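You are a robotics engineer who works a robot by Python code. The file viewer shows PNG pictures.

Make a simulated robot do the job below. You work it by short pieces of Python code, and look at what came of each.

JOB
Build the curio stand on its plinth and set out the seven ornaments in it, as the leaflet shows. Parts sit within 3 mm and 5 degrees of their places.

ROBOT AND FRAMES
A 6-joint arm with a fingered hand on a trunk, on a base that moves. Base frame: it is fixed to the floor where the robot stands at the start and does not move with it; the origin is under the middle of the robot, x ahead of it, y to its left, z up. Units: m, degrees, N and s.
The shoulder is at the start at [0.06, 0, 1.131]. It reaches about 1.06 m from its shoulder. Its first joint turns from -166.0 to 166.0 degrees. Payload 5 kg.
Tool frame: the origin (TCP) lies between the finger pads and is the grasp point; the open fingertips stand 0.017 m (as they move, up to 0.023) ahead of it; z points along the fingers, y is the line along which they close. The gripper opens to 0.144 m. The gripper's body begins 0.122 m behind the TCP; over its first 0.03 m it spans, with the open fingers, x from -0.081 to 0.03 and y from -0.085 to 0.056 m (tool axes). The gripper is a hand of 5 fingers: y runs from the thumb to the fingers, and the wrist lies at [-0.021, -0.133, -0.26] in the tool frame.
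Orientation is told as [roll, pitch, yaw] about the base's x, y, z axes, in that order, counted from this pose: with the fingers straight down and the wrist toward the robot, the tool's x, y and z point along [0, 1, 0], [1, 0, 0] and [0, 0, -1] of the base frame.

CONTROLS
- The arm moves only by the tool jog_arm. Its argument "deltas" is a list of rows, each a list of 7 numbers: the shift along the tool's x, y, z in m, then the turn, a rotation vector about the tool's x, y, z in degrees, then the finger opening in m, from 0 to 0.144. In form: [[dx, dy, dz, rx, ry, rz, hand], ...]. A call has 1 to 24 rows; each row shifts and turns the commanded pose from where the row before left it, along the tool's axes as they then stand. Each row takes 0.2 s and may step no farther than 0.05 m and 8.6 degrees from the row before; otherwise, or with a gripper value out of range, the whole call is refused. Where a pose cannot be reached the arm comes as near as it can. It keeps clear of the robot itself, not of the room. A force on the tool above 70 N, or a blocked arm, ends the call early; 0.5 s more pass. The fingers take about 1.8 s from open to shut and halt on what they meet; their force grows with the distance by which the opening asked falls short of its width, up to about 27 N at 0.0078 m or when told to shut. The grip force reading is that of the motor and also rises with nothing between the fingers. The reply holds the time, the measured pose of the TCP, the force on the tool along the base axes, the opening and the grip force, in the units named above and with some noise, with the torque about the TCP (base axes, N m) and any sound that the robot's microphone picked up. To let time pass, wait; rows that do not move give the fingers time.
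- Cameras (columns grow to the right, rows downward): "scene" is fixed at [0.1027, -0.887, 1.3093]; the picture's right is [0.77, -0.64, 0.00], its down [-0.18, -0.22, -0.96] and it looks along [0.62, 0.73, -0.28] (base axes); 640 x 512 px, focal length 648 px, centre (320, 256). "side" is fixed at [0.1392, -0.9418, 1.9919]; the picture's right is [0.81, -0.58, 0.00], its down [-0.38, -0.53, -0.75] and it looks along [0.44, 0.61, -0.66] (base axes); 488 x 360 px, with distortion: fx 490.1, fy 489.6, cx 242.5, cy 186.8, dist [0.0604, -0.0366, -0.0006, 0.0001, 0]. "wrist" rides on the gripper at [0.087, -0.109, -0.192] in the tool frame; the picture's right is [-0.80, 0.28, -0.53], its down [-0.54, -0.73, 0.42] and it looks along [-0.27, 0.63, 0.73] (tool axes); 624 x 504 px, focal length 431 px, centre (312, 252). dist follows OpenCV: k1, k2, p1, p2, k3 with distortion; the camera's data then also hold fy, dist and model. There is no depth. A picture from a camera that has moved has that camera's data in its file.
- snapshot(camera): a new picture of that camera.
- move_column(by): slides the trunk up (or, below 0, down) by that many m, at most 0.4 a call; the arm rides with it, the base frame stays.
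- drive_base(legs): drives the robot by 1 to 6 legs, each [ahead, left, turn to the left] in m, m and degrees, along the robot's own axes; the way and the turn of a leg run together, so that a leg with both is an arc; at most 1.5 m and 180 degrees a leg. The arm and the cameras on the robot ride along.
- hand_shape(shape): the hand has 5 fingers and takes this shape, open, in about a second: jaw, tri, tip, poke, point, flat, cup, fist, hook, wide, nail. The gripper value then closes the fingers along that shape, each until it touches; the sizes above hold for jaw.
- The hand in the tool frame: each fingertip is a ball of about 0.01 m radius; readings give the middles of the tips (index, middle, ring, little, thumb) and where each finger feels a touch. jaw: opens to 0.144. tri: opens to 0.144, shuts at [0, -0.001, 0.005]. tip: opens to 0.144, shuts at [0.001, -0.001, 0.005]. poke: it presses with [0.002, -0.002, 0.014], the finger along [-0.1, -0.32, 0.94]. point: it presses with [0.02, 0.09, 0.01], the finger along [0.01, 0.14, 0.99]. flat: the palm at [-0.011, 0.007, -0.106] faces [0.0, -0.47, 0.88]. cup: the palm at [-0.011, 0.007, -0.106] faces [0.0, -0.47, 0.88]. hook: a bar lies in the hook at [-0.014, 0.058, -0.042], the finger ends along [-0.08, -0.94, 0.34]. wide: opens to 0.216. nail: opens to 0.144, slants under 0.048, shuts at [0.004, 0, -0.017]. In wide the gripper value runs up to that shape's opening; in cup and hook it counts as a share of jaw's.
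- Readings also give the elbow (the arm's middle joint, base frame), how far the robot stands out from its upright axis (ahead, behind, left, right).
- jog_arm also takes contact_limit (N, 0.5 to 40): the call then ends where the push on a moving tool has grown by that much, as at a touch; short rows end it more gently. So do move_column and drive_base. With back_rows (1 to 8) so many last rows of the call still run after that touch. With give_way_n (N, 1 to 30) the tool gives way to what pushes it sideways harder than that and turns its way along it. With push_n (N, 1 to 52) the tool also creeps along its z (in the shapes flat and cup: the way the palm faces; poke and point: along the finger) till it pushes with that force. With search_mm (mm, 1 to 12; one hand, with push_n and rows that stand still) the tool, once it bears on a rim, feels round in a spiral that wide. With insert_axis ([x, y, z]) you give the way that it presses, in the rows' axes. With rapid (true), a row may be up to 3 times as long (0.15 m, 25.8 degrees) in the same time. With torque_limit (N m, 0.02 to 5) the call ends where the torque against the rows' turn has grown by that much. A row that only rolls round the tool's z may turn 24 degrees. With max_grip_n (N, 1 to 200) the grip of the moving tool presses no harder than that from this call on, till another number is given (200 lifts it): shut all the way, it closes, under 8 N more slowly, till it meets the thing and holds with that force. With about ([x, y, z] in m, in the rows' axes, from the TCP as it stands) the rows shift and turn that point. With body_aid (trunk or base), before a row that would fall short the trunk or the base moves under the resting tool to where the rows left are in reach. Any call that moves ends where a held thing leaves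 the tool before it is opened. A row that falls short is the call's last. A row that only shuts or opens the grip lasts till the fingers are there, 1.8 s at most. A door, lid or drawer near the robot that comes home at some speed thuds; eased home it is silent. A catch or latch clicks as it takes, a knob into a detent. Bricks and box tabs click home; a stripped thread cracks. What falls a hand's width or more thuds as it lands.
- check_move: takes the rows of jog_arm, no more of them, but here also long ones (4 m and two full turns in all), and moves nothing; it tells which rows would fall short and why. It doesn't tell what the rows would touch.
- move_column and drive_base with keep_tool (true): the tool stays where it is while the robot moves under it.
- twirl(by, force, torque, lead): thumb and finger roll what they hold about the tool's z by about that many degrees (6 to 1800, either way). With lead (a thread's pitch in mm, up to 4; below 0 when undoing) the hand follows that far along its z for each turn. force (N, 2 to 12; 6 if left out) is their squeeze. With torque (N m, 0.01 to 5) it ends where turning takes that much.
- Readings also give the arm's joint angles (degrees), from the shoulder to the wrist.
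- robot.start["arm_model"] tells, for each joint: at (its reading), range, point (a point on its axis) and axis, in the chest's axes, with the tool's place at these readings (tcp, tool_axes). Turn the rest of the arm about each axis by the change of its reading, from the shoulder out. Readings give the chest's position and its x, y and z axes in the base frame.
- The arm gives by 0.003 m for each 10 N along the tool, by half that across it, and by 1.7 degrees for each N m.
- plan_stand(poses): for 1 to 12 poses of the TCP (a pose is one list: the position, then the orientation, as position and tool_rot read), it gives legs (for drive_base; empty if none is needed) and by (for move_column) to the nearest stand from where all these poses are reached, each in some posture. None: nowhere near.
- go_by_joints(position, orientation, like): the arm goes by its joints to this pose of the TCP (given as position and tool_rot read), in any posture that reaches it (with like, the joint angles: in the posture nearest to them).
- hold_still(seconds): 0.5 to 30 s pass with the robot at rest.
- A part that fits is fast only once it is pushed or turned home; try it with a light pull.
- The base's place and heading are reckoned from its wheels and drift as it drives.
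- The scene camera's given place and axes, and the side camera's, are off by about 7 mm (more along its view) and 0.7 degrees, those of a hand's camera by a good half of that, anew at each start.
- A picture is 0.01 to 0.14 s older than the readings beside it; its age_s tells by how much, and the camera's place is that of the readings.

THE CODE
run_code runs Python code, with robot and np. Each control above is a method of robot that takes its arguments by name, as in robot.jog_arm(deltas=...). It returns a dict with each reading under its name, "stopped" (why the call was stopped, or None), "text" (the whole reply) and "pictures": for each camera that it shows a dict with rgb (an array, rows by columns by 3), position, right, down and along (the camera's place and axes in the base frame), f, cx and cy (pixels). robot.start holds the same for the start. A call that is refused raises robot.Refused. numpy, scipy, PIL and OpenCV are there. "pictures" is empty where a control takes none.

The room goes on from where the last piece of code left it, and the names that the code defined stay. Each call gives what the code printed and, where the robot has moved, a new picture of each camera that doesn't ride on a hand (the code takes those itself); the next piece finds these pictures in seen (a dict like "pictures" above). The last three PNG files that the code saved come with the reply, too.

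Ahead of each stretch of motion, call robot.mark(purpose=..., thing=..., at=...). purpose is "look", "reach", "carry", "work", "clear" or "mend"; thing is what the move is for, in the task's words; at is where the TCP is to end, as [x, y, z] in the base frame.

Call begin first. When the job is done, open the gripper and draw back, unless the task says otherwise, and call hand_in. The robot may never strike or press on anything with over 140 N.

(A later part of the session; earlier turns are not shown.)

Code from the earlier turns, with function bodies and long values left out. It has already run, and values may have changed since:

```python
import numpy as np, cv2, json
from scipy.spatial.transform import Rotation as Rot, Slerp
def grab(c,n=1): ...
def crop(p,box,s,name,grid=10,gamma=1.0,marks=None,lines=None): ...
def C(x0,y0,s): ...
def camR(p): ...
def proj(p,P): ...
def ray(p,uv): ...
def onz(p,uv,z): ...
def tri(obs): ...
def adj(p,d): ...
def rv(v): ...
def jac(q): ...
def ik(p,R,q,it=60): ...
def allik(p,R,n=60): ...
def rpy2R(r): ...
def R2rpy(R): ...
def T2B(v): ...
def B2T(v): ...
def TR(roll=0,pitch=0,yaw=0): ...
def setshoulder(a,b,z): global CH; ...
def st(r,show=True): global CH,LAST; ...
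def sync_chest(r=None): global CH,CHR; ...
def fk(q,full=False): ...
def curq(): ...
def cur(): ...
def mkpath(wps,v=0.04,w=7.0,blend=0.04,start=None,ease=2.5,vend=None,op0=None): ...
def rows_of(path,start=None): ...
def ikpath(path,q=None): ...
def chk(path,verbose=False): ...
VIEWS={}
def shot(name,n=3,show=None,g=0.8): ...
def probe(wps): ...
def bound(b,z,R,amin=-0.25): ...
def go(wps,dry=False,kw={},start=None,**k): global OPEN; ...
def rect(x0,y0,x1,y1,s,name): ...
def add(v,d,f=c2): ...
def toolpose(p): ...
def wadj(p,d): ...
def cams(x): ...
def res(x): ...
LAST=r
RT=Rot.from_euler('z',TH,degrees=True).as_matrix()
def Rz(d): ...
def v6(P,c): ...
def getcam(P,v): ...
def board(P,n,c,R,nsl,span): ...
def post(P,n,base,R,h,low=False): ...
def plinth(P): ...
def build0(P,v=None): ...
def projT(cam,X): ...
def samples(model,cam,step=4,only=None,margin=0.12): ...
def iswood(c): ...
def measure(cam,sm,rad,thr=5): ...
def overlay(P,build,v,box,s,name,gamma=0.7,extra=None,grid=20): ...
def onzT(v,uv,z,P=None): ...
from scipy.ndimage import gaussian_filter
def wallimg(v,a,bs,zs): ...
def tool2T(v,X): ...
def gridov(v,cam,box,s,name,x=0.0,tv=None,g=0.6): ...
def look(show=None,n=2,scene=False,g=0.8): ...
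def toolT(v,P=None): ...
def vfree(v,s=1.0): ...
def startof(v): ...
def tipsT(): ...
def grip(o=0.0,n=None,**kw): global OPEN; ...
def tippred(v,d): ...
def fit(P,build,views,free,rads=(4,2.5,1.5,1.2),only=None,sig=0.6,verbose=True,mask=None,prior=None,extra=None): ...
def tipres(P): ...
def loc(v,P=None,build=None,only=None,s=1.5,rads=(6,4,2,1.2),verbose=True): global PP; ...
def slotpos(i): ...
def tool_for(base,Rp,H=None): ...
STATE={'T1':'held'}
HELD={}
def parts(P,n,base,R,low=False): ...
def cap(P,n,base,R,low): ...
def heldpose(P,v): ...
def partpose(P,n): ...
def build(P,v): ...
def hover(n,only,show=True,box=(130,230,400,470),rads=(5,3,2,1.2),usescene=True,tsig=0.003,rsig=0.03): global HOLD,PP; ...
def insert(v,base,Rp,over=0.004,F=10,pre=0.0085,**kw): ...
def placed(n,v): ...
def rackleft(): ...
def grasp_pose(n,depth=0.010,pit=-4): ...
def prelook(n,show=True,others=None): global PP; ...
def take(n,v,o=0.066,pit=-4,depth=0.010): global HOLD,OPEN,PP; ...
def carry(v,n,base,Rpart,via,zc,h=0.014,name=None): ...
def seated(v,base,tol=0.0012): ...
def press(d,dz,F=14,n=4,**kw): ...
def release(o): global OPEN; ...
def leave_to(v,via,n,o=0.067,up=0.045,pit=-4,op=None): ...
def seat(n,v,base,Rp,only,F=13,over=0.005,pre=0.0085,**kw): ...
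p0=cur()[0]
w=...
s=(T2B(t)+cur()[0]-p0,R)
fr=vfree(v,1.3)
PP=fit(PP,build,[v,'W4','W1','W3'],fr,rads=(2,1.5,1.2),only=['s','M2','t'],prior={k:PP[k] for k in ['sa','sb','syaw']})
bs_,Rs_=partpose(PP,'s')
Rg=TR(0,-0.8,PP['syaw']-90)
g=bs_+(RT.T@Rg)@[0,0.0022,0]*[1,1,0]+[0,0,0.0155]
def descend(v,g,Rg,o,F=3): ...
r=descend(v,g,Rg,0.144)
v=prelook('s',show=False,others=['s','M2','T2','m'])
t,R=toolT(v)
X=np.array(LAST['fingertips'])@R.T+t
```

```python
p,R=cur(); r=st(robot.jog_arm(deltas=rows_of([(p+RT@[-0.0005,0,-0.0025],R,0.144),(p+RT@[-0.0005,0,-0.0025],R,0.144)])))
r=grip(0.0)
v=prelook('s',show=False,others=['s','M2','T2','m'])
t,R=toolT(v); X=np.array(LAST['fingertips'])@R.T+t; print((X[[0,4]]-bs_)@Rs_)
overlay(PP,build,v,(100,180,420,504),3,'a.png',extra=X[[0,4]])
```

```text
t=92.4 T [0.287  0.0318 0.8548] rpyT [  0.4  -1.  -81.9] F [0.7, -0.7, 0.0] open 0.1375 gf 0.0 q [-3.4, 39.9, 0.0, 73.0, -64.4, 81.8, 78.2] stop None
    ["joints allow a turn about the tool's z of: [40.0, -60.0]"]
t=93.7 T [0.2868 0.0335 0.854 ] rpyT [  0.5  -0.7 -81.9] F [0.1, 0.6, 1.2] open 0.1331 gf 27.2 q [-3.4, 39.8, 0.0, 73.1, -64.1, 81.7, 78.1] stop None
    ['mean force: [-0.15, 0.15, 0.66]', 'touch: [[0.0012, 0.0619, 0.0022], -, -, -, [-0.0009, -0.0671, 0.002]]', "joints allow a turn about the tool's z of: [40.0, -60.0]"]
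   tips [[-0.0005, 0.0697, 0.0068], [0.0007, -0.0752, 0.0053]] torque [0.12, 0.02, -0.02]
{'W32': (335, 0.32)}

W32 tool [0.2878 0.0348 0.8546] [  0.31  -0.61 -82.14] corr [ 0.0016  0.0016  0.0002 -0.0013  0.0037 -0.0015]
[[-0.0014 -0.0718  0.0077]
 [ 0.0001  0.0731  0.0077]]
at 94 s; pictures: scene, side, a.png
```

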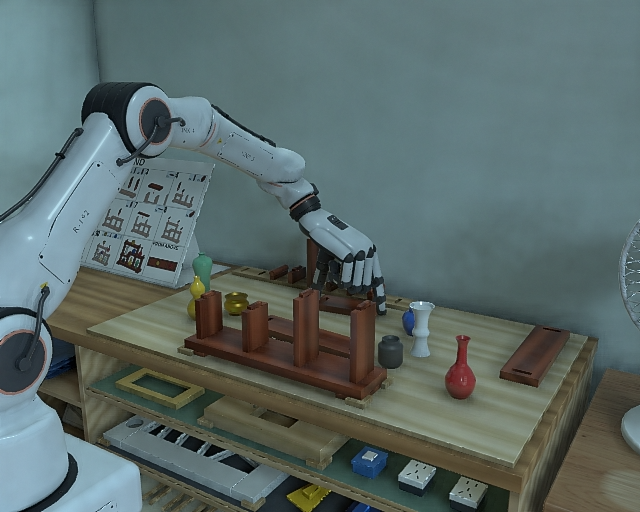

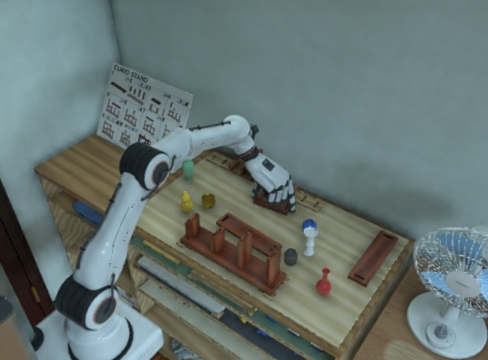

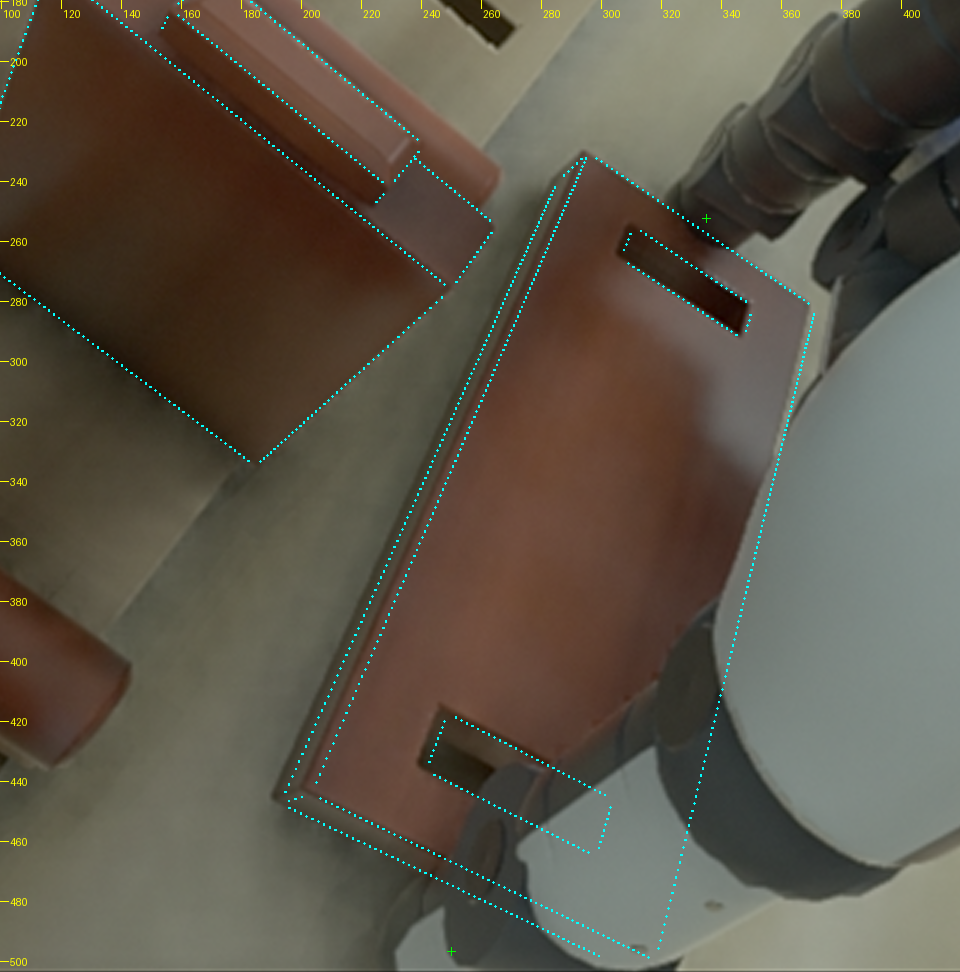

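```python
b,Rp=partpose(PP,'s'); HOLD=(R.T@(b-t),R.T@Rp); STATE['s']='held'
def topof(n):
    b,R=partpose(PP,n); return b+R@[0,0,PP['h'+n[0]]]
tgt=(slotpos(0)+slotpos(1))/2+[0,0,PP['hM']]
robot.mark(purpose='carry',thing='short shelf board',at=list(T2B(tgt+[0,0,0.014])))
go([(t+[-0.002,0,0.03],RT@R,0)],start=startof(v),v=0.012,ease=2)
v=hover('s',['M2','T2','m'],box=(100,180,420,504))
```

```text
t=95.0 T [0.2837 0.033  0.8843] rpyT [  0.5  -1.1 -82. ] F [0.1, 0.1, -1.4] open 0.1331 gf 27.0 q [-3.5, 37.9, 0.0, 71.9, -64.8, 84.8, 75.0] stop None
    ['touch: [[0.0003, 0.0632, 0.0031], -, -, -, [0.0006, -0.0661, 0.001]]', "joints allow a turn about the tool's z of: [40.0, -60.0]"]
{'W33': (328, 0.19), 'S33': (86, 0.14), 'D33': (48, 0.07)}
h33_0=-0.0017(0.0001); h33_1=-0.0008(0.0002); h33_2=-0.0002(0.0002); h33_3=0.0022(0.0033); h33_4=0.0069(0.0065); h33_5=-0.0047(0.0016)
tool [0.286  0.0345 0.8848] [  0.27  -1.01 -82.05] part [0.2848 0.0358 0.8708] [-0.2   0.41  7.81] hold [-0.0011 -0.0017  0.014 ]
at 95 s; pictures: scene, side, a.png, b.png
```

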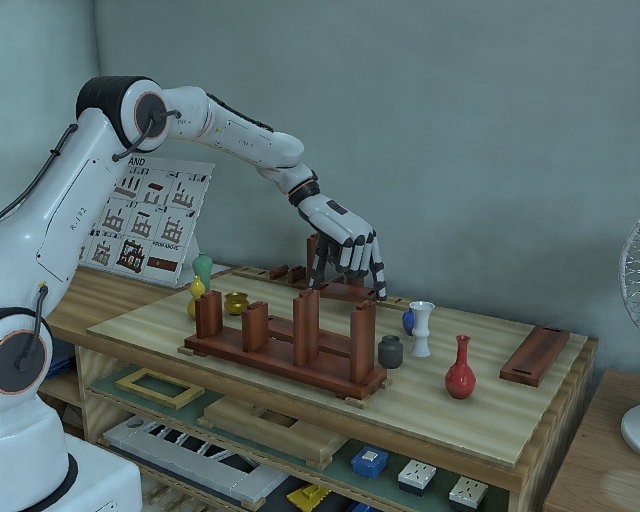

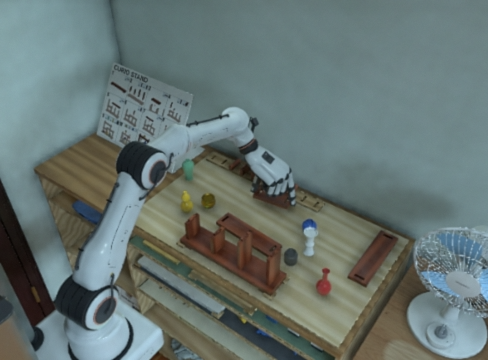

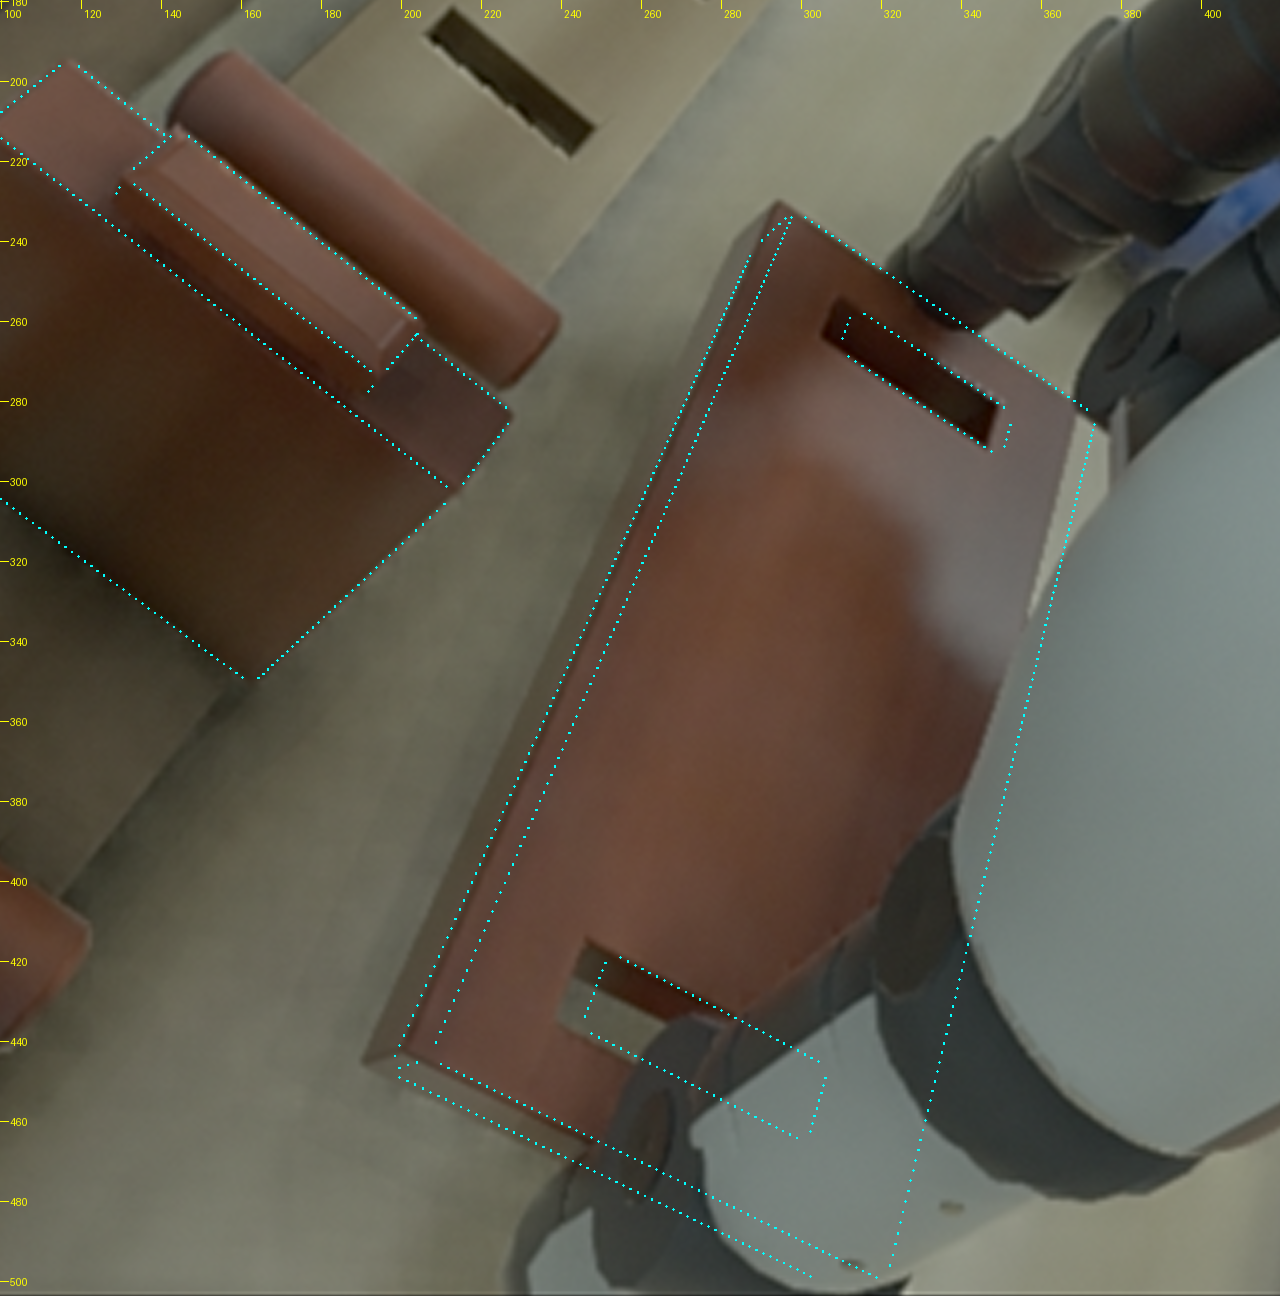

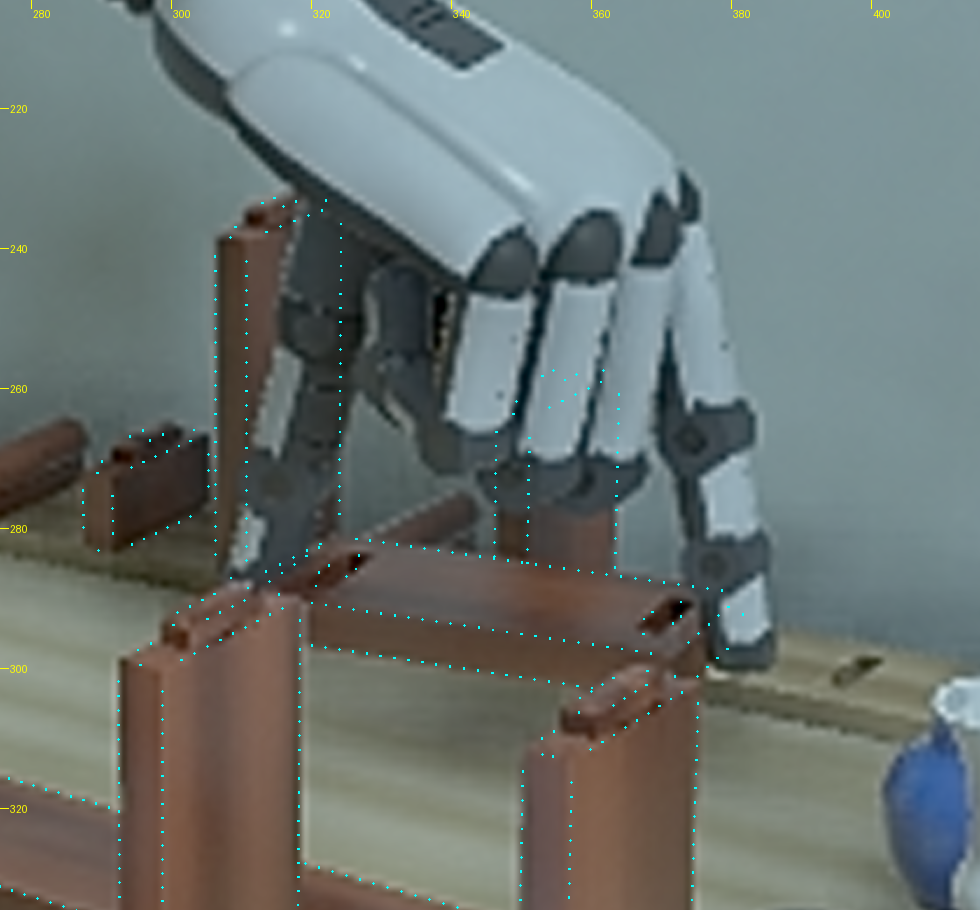

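```python
def iswood(c): return (c[...,0]>1.09*c[...,1])&(c[...,0]>1.12*c[...,2])
def gradimg(p):
    if 'gx' not in p:
        I=np.sqrt(p['img']+4)*16
        p['gx']=gaussian_filter(I,(0.8,0.8,0),order=(0,1,0)); p['gy']=gaussian_filter(I,(0.8,0.8,0),order=(1,0,0))
    return p['gx'],p['gy']
def coarse(P,v,only,rng=0.005,step=0.0005,rots=(0,)):
    """best shift (a,b) and yaw of the named parts against view v, in the table frame"""
    cam=getcam(P,v); mod=build(P,v); sm=samples(mod,cam,only=only,step=3); gx,gy=gradimg(VIEWS[v])
    X=np.array([mod[s[0]][0]+mod[s[0]][2]@(s[1]*mod[s[0]][1]) for s in sm]); nr=np.array([s[3] for s in sm]); c=X.mean(0)
    wt=np.array([1.0 if s[4] else 0.5 for s in sm]); best=(-1,)
    for rz in rots:
        Xr=(X-c)@Rz(rz).T+c
        for da in np.arange(-rng,rng+1e-9,step):
            for db in np.arange(-rng,rng+1e-9,step):
                q=projT(cam,Xr+[da,db,0]); ix=np.clip(np.round(q[:,0]).astype(int),0,gx.shape[1]-1); iy=np.clip(np.round(q[:,1]).astype(int),0,gx.shape[0]-1)
                g=np.linalg.norm(gx[iy,ix]*nr[:,:1]+gy[iy,ix]*nr[:,1:],axis=1); sc=(wt*np.minimum(g,12)).sum()
                if sc>best[0]: best=(sc,np.array([da,db,0]),rz,c)
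    return best
def camfit(v,only,s=1.3,verbose=False):
    global PP
    for i in range(6): PP[f'{v}_{i}']=0.
    d=RT@coarse(PP,v,only)[1]; PP[f'{v}_0'],PP[f'{v}_1']=-d[0],-d[1]
    PP=fit(PP,build,[v],vfree(v,s),rads=(3,2,1.5,1.2),only=only,prior={},verbose=verbose)
def hover(n,only,show=True,box=(130,230,400,470),usescene=True,tsig=0.003,rsig=0.03,v=None,also=None,rots=(0,)):
    global PP,HOLD
    v=v or look(scene=True); k=v[1:]
    for i in range(6): PP[f'h{k}_{i}']=0.; PP[f'{v}_{i}']=0.
    t,R=toolT(v); HELD[k]=(n,t+R@HOLD[0],R@HOLD[1])
    camfit(v,only)
    t,R=toolT(v); b=t+R@HOLD[0]; Rb=R@HOLD[1]; HELD[k]=(n,b,Rb)
    _,d,rz,c=coarse(PP,v,[n],rng=0.004,rots=rots); HELD[k]=(n,Rz(rz)@(b-c)+c+d,Rz(rz)@Rb)
    fr=vfree(v,1.3); fr.update({f'h{k}_{i}':(tsig if i<3 else rsig) for i in range(6)}); fr.update(also or {})
    PP=fit(PP,build,[v]+(['S'+k,'D'+k] if usescene else []),fr,rads=(2.5,2,1.5,1.2),only=only+[n],prior={})
    t,R=toolT(v); _,b,Rp=heldpose(PP,v); HOLD=(R.T@(b-t),R.T@Rp)
    print('tool',t,R2rpy(R).round(2),'part',b,Rot.from_matrix(Rp).as_euler('xyz',degrees=True).round(2),'hold',HOLD[0],'coarse',d,rz)
    if show:
        overlay(PP,build,v,box,4 if box[2]-box[0]<300 else 3,'a.png')
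        u=projT(getcam(PP,'S'+k),b)[0].astype(int); overlay(PP,build,'S'+k,(u[0]-75,u[1]-70,u[0]+75,u[1]+50),7,'b.png')
    return v
def prelook(n,show=True,others=None,box=(100,200,400,480)):
    v=look(scene=False)
    camfit(v,others or (rackleft()+[x for x in 'sm' if x not in STATE]),verbose=True)
    t,R=toolT(v); print(v,'tool',t,R2rpy(R).round(2),'corr',v6(PP,v))
    if show: overlay(PP,build,v,box,4 if box[2]-box[0]<=300 else 2,'a.png',extra=np.array(LAST['fingertips'])[[0,4]]@R.T+t)
    return v
v=hover('s',['M2','T2','m'],box=(100,180,420,504),v=v,rots=(-1,-0.5,0,0.5,1))
```

```text
{'W33': (381, 0.17), 'S33': (94, 0.15), 'D33': (52, 0.06)}
h33_0=-0.0001(0.0001); h33_1=-0.0003(0.0001); h33_2=-0.0005(0.0002); h33_3=-0.0109(0.0029); h33_4=-0.0046(0.0037); h33_5=0.0040(0.0014)
tool [0.286  0.0344 0.8845] [  0.22  -0.96 -82.08] part [0.2882 0.0365 0.8703] [-0.87  0.24  8.02] hold [ 0.0024 -0.002   0.0142] coarse [0.0035 0.001  0.    ] 0
at 95 s; pictures: a.png, b.png
```

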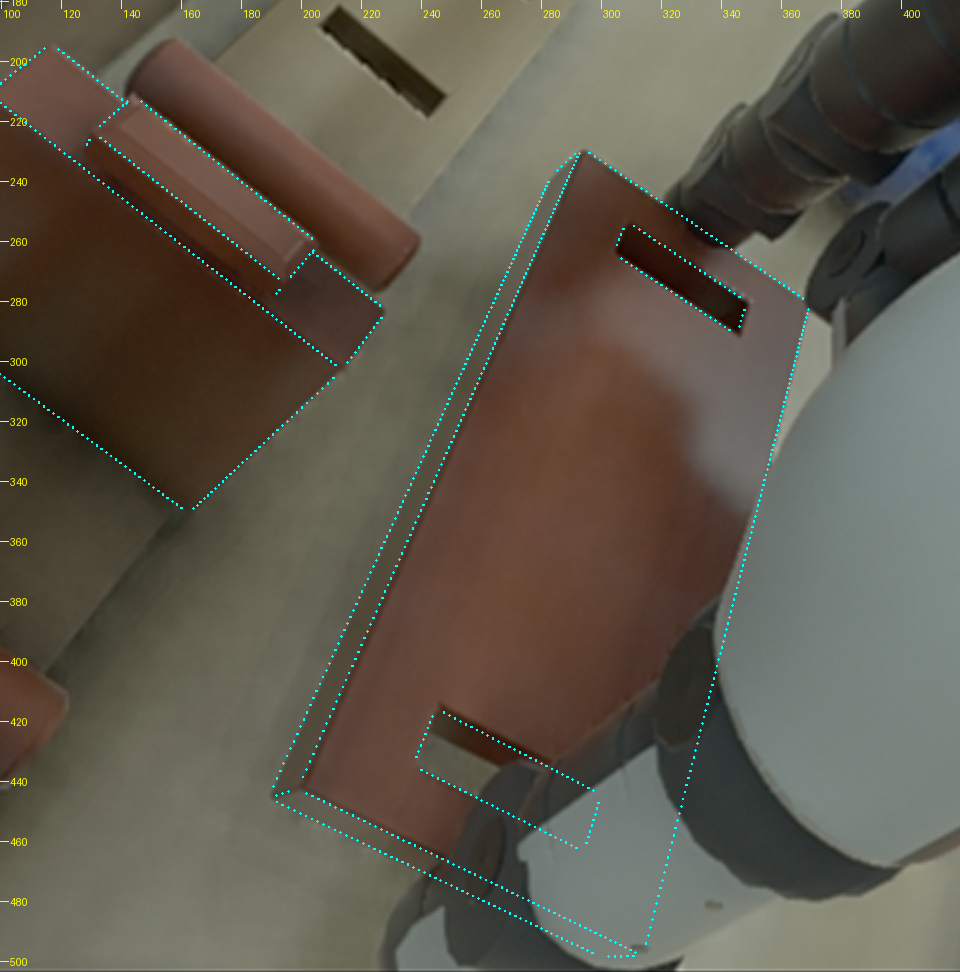

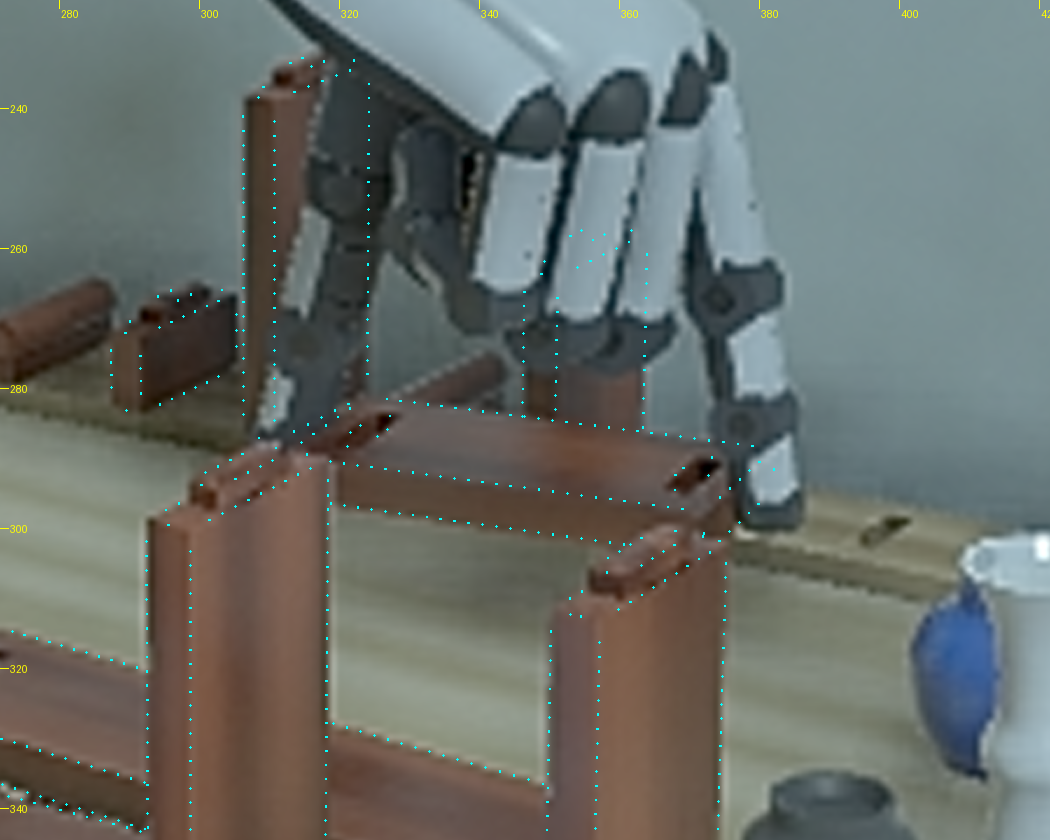

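```python
for n,i in dict(M1=0,M3=1,T1=2,T3=3).items(): STATE[n]=('at',np.r_[(slotpos(i)[:2]+STATE[n][1][:2])/2,PP['pz']],Rz(PP['pyaw']))
tgt=(topof('M1')+topof('M3'))/2; Rt=Rz(PP['pyaw']); print(tgt)
t,R=toolT(v); tp,Rp=tool_for(tgt+[0,0,0.014],Rt)
go([(np.array([0.24,0.06,0.975]),RT@R,0),(np.array([0.1,0.098,0.99]),Rp,0),(tp+[0.002,0,0.028],Rp,0),(tp,Rp,0)],start=startof(v),blend=0.04,v=0.035)
v=hover('s',['p','m','M1','M3','T1','T3'],box=(100,150,420,504),rots=(-0.5,0,0.5))
```

```text
[0.0022 0.0984 0.9331]
t=98.1 T [-0.0031  0.0952  0.9599] rpyT [  0.5   0.  -89.9] F [0.2, -0.1, -0.9] open 0.1331 gf 27.0 q [-15.0, -6.2, 0.0, 119.4, -65.1, 95.6, 87.2] stop None
    ['touch: [[0.0014, 0.0633, 0.0037], -, -, -, [0.0005, -0.065, 0.0014]]', "joints allow a turn about the tool's z of: [140.0, -70.0]"]
{'W34': (897, 0.26), 'S34': (419, 0.15), 'D34': (142, 0.19)}
h34_0=0.0005(0.0001); h34_1=0.0007(0.0001); h34_2=0.0012(0.0001); h34_3=0.0081(0.0018); h34_4=-0.0101(0.0030); h34_5=-0.0095(0.0009)
tool [-0.0029  0.0951  0.96  ] [  0.95   0.09 -89.93] part [0.0002 0.0978 0.9471] [ 0.68 -1.09  0.13] hold [ 0.003  -0.0027  0.0129] coarse [0. 0. 0.] 0.5
at 98 s; pictures: scene, side, a.png, b.png
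```

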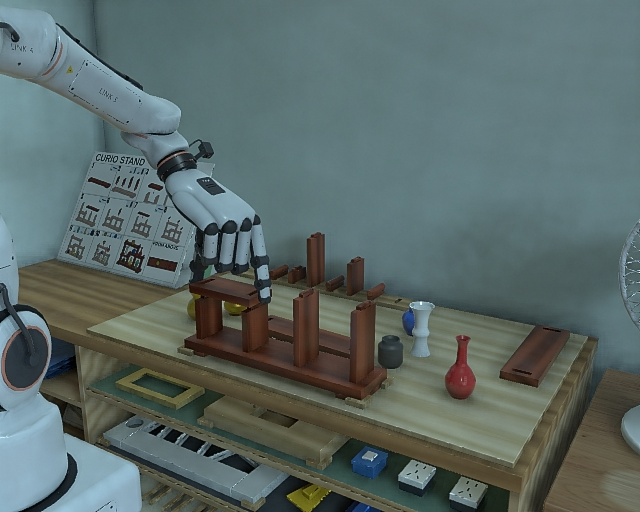

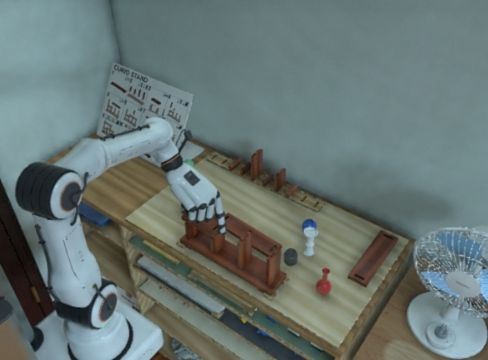

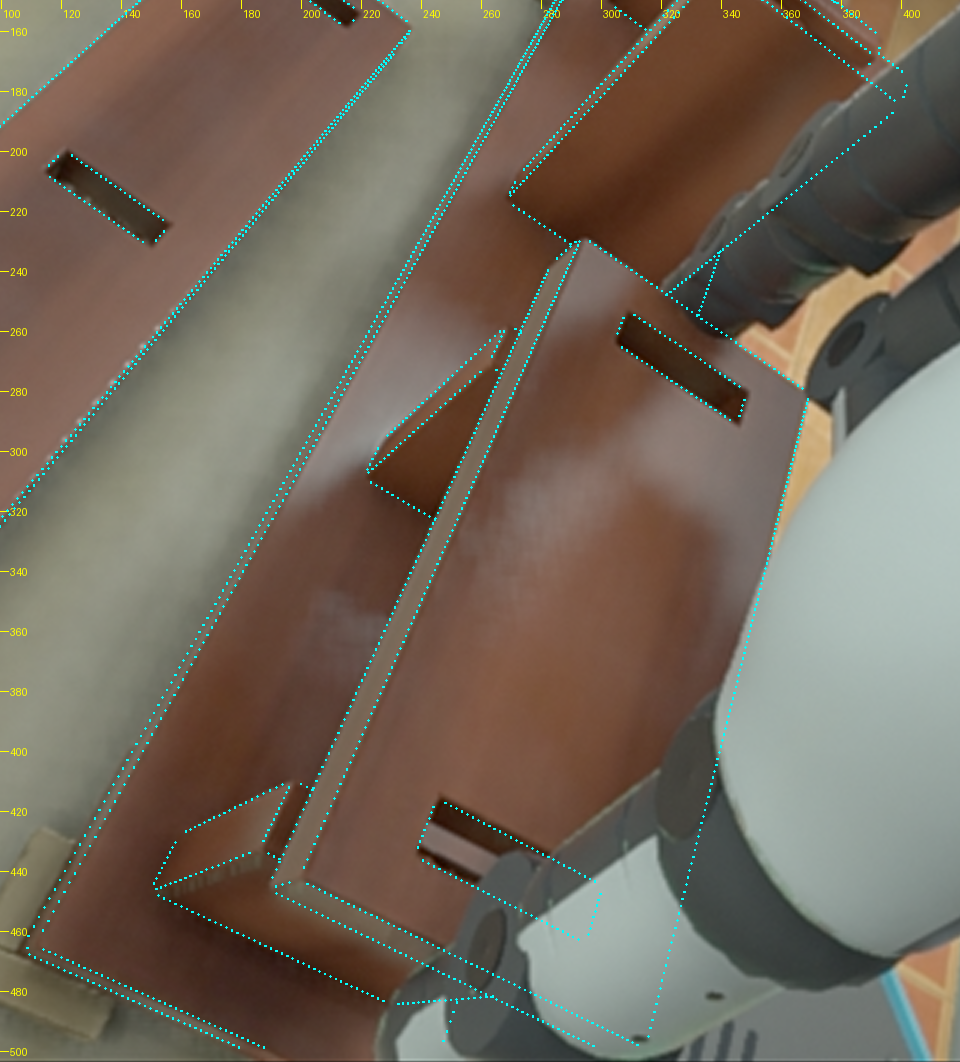

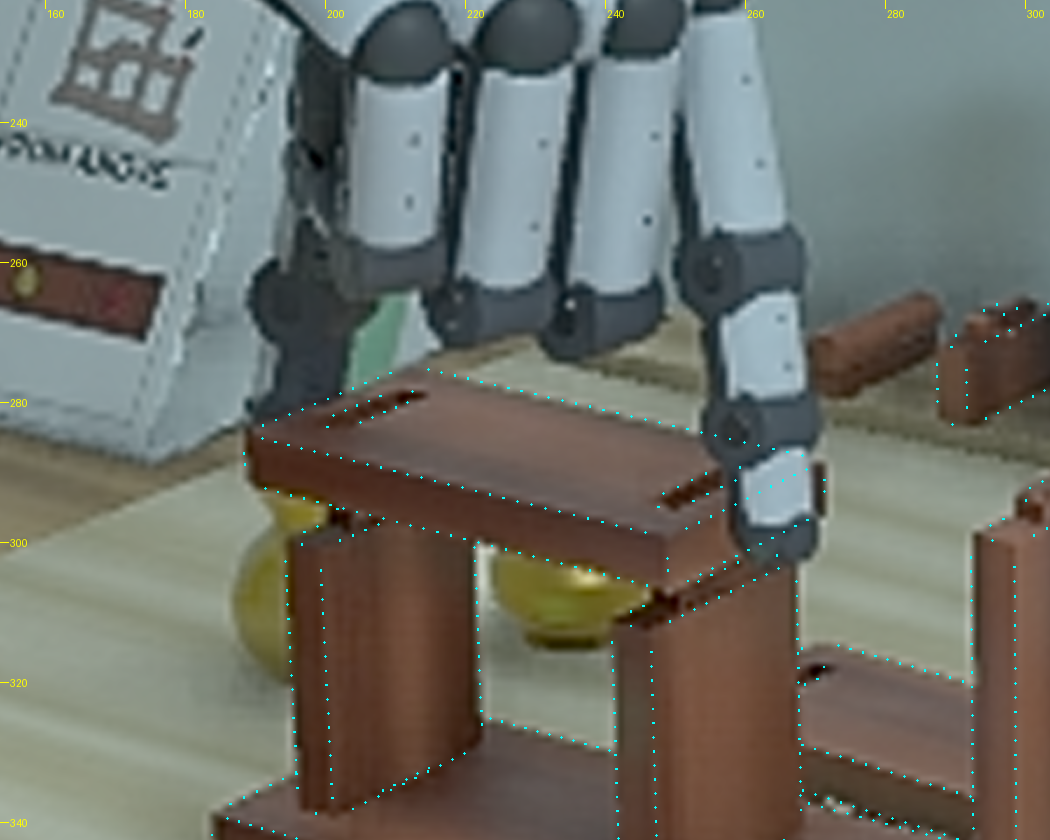

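```python
ON=['p','m','M1','M3','T1','T3']
insert(v,tgt,Rt,F=15,over=0.005)
v=hover('s',ON,box=(100,150,420,504)); seated(v,tgt)
```

```text
t=100.0 T [0.0006 0.0946 0.9482] rpyT [ -0.3  -0.7 -90.3] F [-1.3, 2.2, 12.6] open 0.1331 gf 26.7 q [-15.1, -4.1, 0.0, 119.3, -65.2, 94.9, 88.6] stop None
    ['touch: [[0.0008, 0.0619, 0.0026], -, -, -, [-0.0003, -0.0661, 0.0016]]', "joints allow a turn about the tool's z of: [140.0, -70.0]"]
left to go by readings 0.0022 torque [0.08, 0.02, -0.02]
{'W35': (896, 0.28), 'S35': (397, 0.15), 'D35': (138, 0.15)}
h35_0=0.0000(0.0001); h35_1=-0.0003(0.0001); h35_2=0.0003(0.0001); h35_3=0.0036(0.0018); h35_4=-0.0070(0.0031); h35_5=-0.0015(0.0010)
tool [-0.0007  0.0953  0.9474] [ -0.01  -0.55 -90.29] part [0.0018 0.0975 0.9348] [ 0.28 -0.54 -0.31] hold [ 0.0025 -0.0022  0.0126] coarse [-0.0005  0.      0.    ] 0
seat error [-0.0004 -0.0009  0.0017] tilt 0.68
at 100 s; pictures: scene, side, a.png, b.png
```

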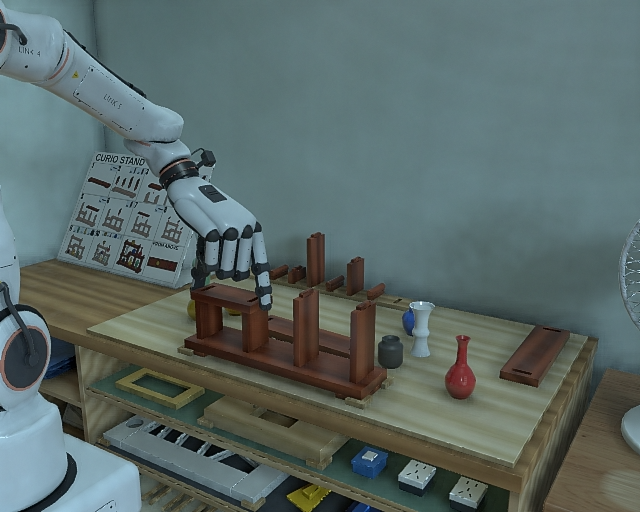

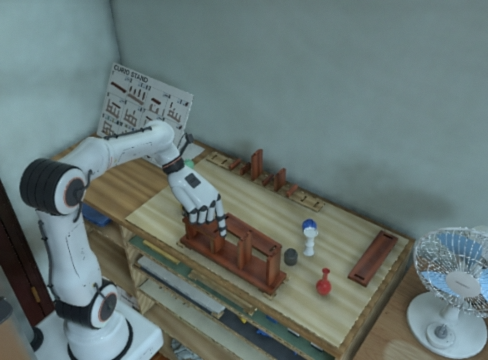

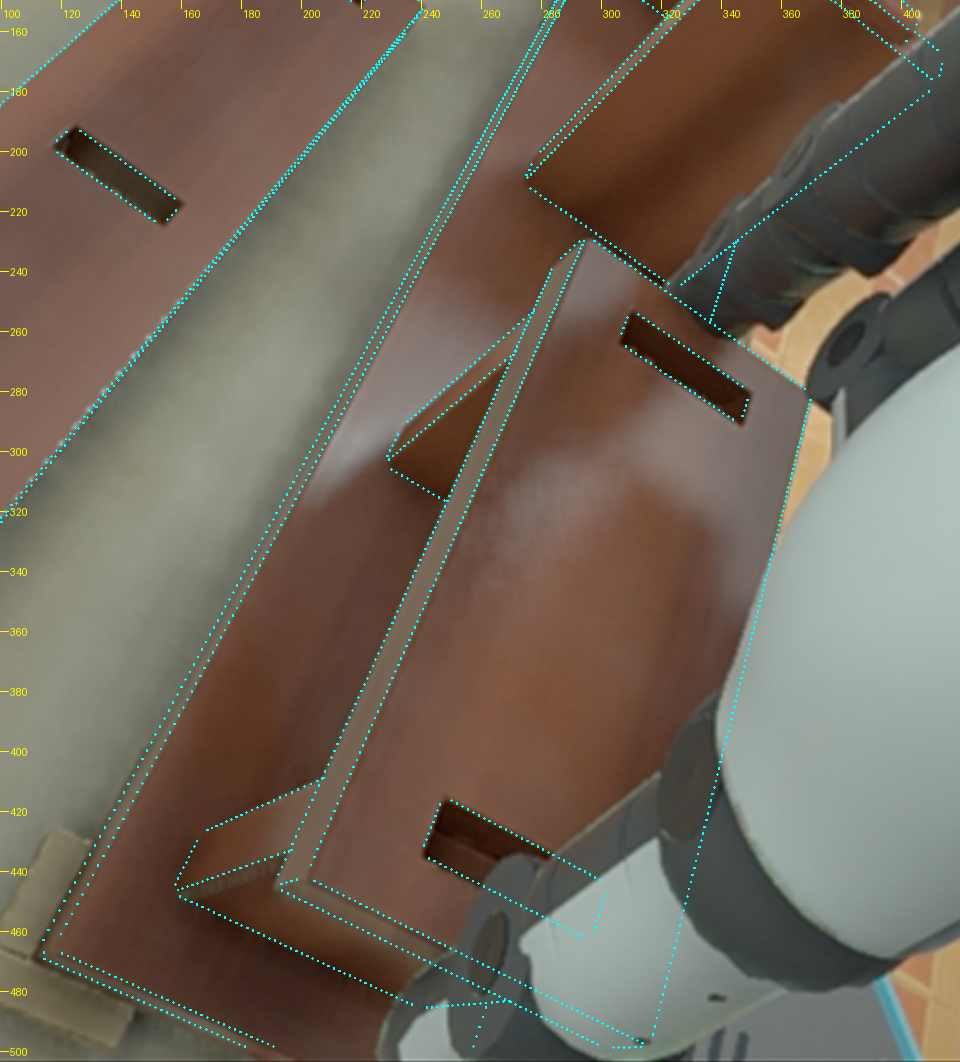

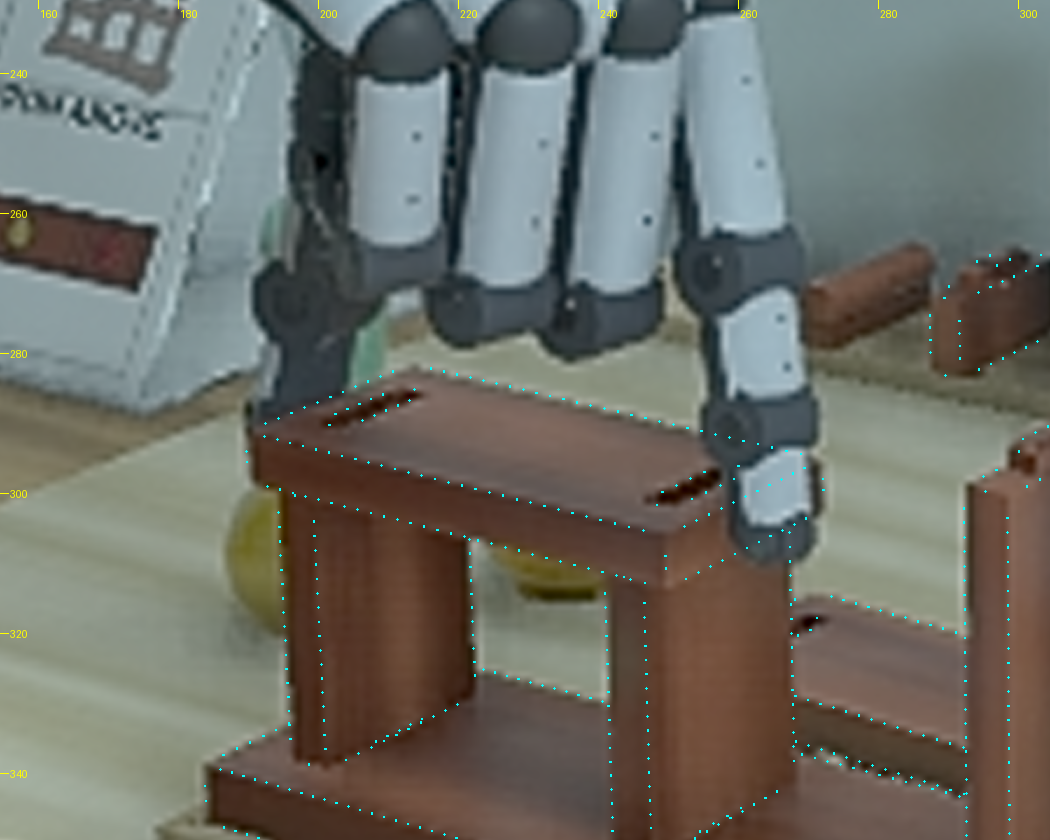

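```python
def tryposes(poses,dz=0,da=0,db=0):
    out=[]
    for pos,R in poses:
        p=np.array(pos)+[da,db,-dz]
        path=[(T2B((0.16,0.1,1.0)),TR(0,0,-45),0.06),(T2B((max(0.16,p[0]),p[1],max(1.0,p[2]))),R,0.06),(T2B(p+[0.01,0,0]),R,0.06),(T2B(p),R,0.06),(T2B(p-[0.004,0,0]),R,0.06)]
        s=robot.check_move(deltas=rows_of(path)).get('would fall short')
        q=ikpath(mkpath([(B2T(a),b,c) for a,b,c in path]))[-1]
        out.append('%d/%d/%d'%(q[2],q[3],q[4])+(' FAIL '+s[s.find('('):][:45] if s else ''))
    return out
R4=TR(0,-4,0)
poses=[((0.002,0.148,1.047),R4),((0.002,0.148,1.075),R4),((0.002,0.148,1.10),R4),((0.002,0.048,0.965),R4),((0.117,0.018,0.853),TR(0,-1,-4)),((0.002,-0.05,0.99),TR()),((0.267,-0.346,0.853),TR(0,-1,-90)),((0.368,0.263,0.865),R4),((0.368,0.013,0.865),R4),((0.002,0.148,1.12),R4)]
for dz,da in [(0.06,0),(0.09,0),(0.12,0),(0,0.02)]:
    print(dz,da,tryposes(poses,dz,da))
```

```text
0.06 0 ['137/-9/38', "134/-11/43 FAIL (row 5: the arm would meet the robot's body; ", "130/-12/47 FAIL (row 4: the arm would meet the robot's body; ", '143/28/28', '128/61/10', '131/25/42', '-23/-66/104 FAIL (row 2: the arm is stretched; short by 0.011 ', '80/-26/22', '79/17/23', "128/-13/50 FAIL (row 4: the arm would meet the robot's body; "]
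0.09 0 ['141/-8/32', '137/-9/37', "134/-11/42 FAIL (row 5: the arm would meet the robot's body; ", '146/38/23', '129/90/9', '133/30/38', '48/-58/67 FAIL (row 2: the arm is stretched; short by 0.011 ', '81/-29/19', '80/22/20', "132/-12/45 FAIL (row 4: the arm would meet the robot's body; "]
0.12 0 ['144/-6/26', '141/-8/32', '138/-9/36', '147/53/18 FAIL (row 4: joint 3 at its end (1 is at the shoul', '129/117/11', '135/37/34', '-25/-64/100 FAIL (row 2: the arm is stretched; short by 0.011 ', '81/-33/16', '80/27/17', "136/-10/40 FAIL (row 5: the arm would meet the robot's body; "]
0 0.02 ['127/-12/47', '123/-13/51', '120/-14/55', '135/16/36', '123/25/18', '122/16/50', '-8/-65/102 FAIL (row 2: the arm is stretched; short by 0.032 ', '73/-22/31', '72/8/32', '117/-15/59']
at 100 s; pictures: scene, side
```

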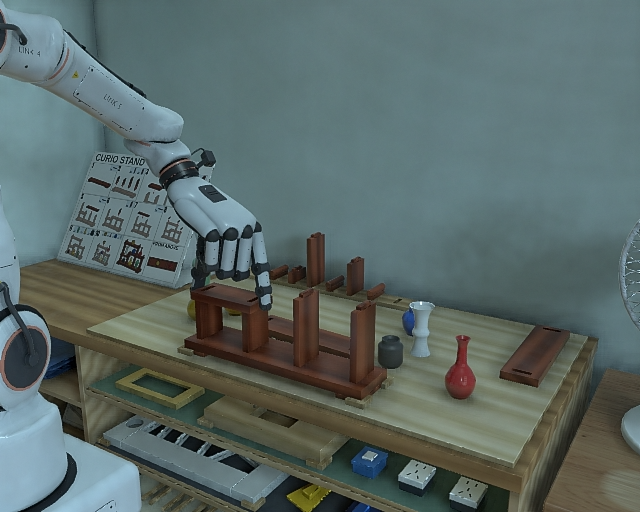

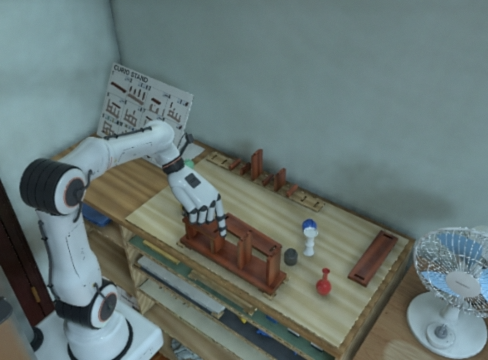

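```python
poses=[((0.368,0.163,0.95),R4),((0.36,0.163,1.06),R4),((0.002,0.148,1.047),R4),((0.002,0.148,1.10),R4),((0.002,0.048,0.965),R4),((0.002,0.048,1.02),R4),((0.117,0.018,0.853),TR(0,-1,-4)),((0.002,-0.05,0.99),TR()),((0.002,-0.05,1.06),R4),((0.002,0.05,1.08),TR()),((0.267,-0.346,0.853),TR(0,-1,-90)),((0.368,0.263,0.865),R4),((0.368,0.013,0.865),R4),((0.002,0.148,1.12),R4),((0.002,-0.05,1.12),R4),((0.002,-0.15,1.0),R4)]
for dz,da,db in [(0,0.02,0.1),(0,0.025,0.08)]:
    print(dz,da,db,tryposes(poses,dz,da,db))
```

```text
0 0.02 0.1 ['66/-22/43', '53/-24/59', '125/-32/50', '118/-32/58', '137/-8/32', '131/-11/42', '126/-6/14', '129/6/44', '123/4/51', '119/-15/57', '53/-61/78', '65/-32/38', '75/-2/29', '115/-33/61', '115/0/61', '125/22/49']
0 0.025 0.08 ['66/-20/43', '53/-23/59', '125/-28/48', '118/-29/57', '136/-2/32', '130/-6/42', '125/0/14', '127/8/45', '122/7/52', '118/-12/57', '48/-61/79', '65/-30/37', '73/0/30', '115/-29/60', '113/1/61', '122/23/50']
at 100 s; pictures: scene, side
```

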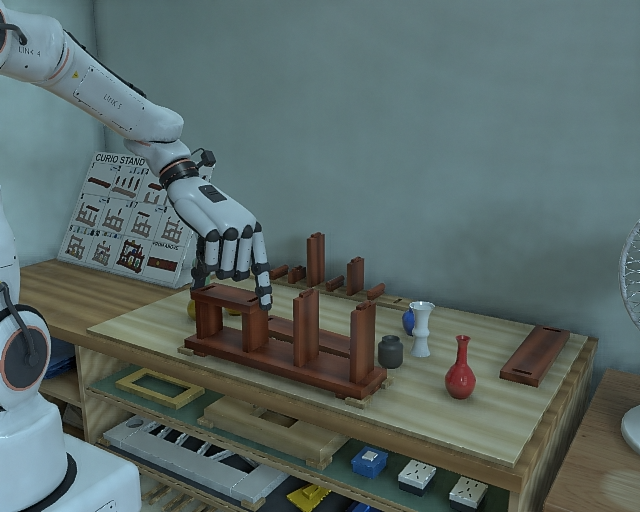

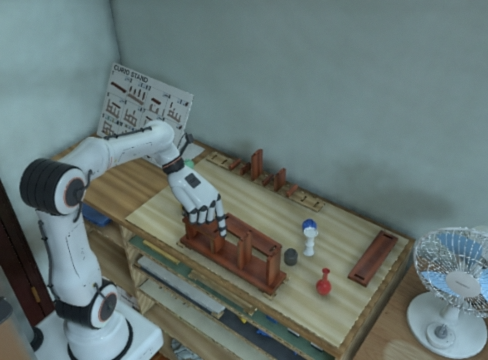

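```python
placed('s',v)
t,R=toolT(v); R=RT@R; p0=cur()[0]
robot.mark(purpose='clear',thing='short shelf board',at=list(T2B(t+[0,0,0.06])))
release(0.144); s=(T2B(t)+cur()[0]-p0,R)
g,Rg=grasp_pose('T2')
robot.mark(purpose='reach',thing='tall upright',at=list(T2B(g)))
go([(t+[0,0,0.06],R,0.144),(np.array([0.2,0.25,1.02]),R4,0.067)],start=s,blend=0.03)
r=st(robot.drive_base(legs=[[-0.022,-0.09,0]])); sync_chest(); print(r['robot x, y, heading'])
v=look('b.png',scene=True); k=v[1:]
for i in range(6): PP[f'{v}_{i}']=0.
d=RT@coarse(PP,v,['T2','M2','S'],rng=0.012,step=0.001)[1]; PP[f'{v}_0'],PP[f'{v}_1']=-d[0],-d[1]
PP=fit(PP,build,[v],vfree(v,3),rads=(4,3,2,1.2),only=['T2','M2','S','m','t'],prior={},verbose=2)
print(toolT(v)[0],R2rpy(toolT(v)[1]))
overlay(PP,build,v,(0,0,624,504),2,'a.png',grid=50)
fr={f'qs_{i}':(0.002 if i<3 else 0.02) for i in range(6)}
PP=fit(PP,build,['S'+k,'D'+k],fr,rads=(1.5,1.2),only=['s'],prior={}); print(partpose(PP,'s')[0],Rot.from_matrix(partpose(PP,'s')[1]).as_euler('xyz',degrees=True))
```

```text
t=105.2 T [-0.0014  0.0932  0.9468] rpyT [ -0.7  -0.8 -90.4] F [-0.3, -0.8, 0.7] open 0.1314 gf 0.0 q [-15.2, -4.1, 0.0, 119.4, -65.3, 95.4, 88.3] stop None
    ["joints allow a turn about the tool's z of: [140.0, -70.0]"]
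t=109.3 T [0.2041 0.2521 1.0181] rpyT [-0.3 -3.2 -0. ] F [-0.2, -0.6, 0.2] open 0.0665 gf 0.1 q [-12.9, 4.5, 0.0, 100.6, -25.7, 42.1, 10.9] stop None
    ["joints allow a turn about the tool's z of: [110.0, -120.0]"]
t=110.7 T [0.1833 0.1648 1.0187] rpyT [ 0.  -3.6 -0. ] F [-0.2, 0.2, 0.1] open 0.0665 gf 0.0 q [-12.8, 4.3, 0.0, 100.9, -25.3, 41.8, 11.0] stop None
[0.1999, -0.2288, 18.7]
{'W36': (233, 0.26)}
W36_0=0.0003(0.0005); W36_1=0.0003(0.0004); W36_2=0.0006(0.0005); W36_3=0.0012(0.0008); W36_4=-0.0006(0.0016); W36_5=-0.0025(0.0005)
[0.1824 0.1659 1.0196] [ 0.079  -3.4906 -0.0038]
{'S36': (69, 0.17), 'D36': (21, 0.11)}
qs_0=0.0001(0.0008); qs_1=0.0011(0.0007); qs_2=-0.0002(0.0004); qs_3=-0.0040(0.0039); qs_4=0.0082(0.0060); qs_5=0.0049(0.0087)
[0.0019 0.0985 0.9346] [ 0.0543 -0.0697 -0.0283]
at 111 s; pictures: scene, side, b.png, a.png
```

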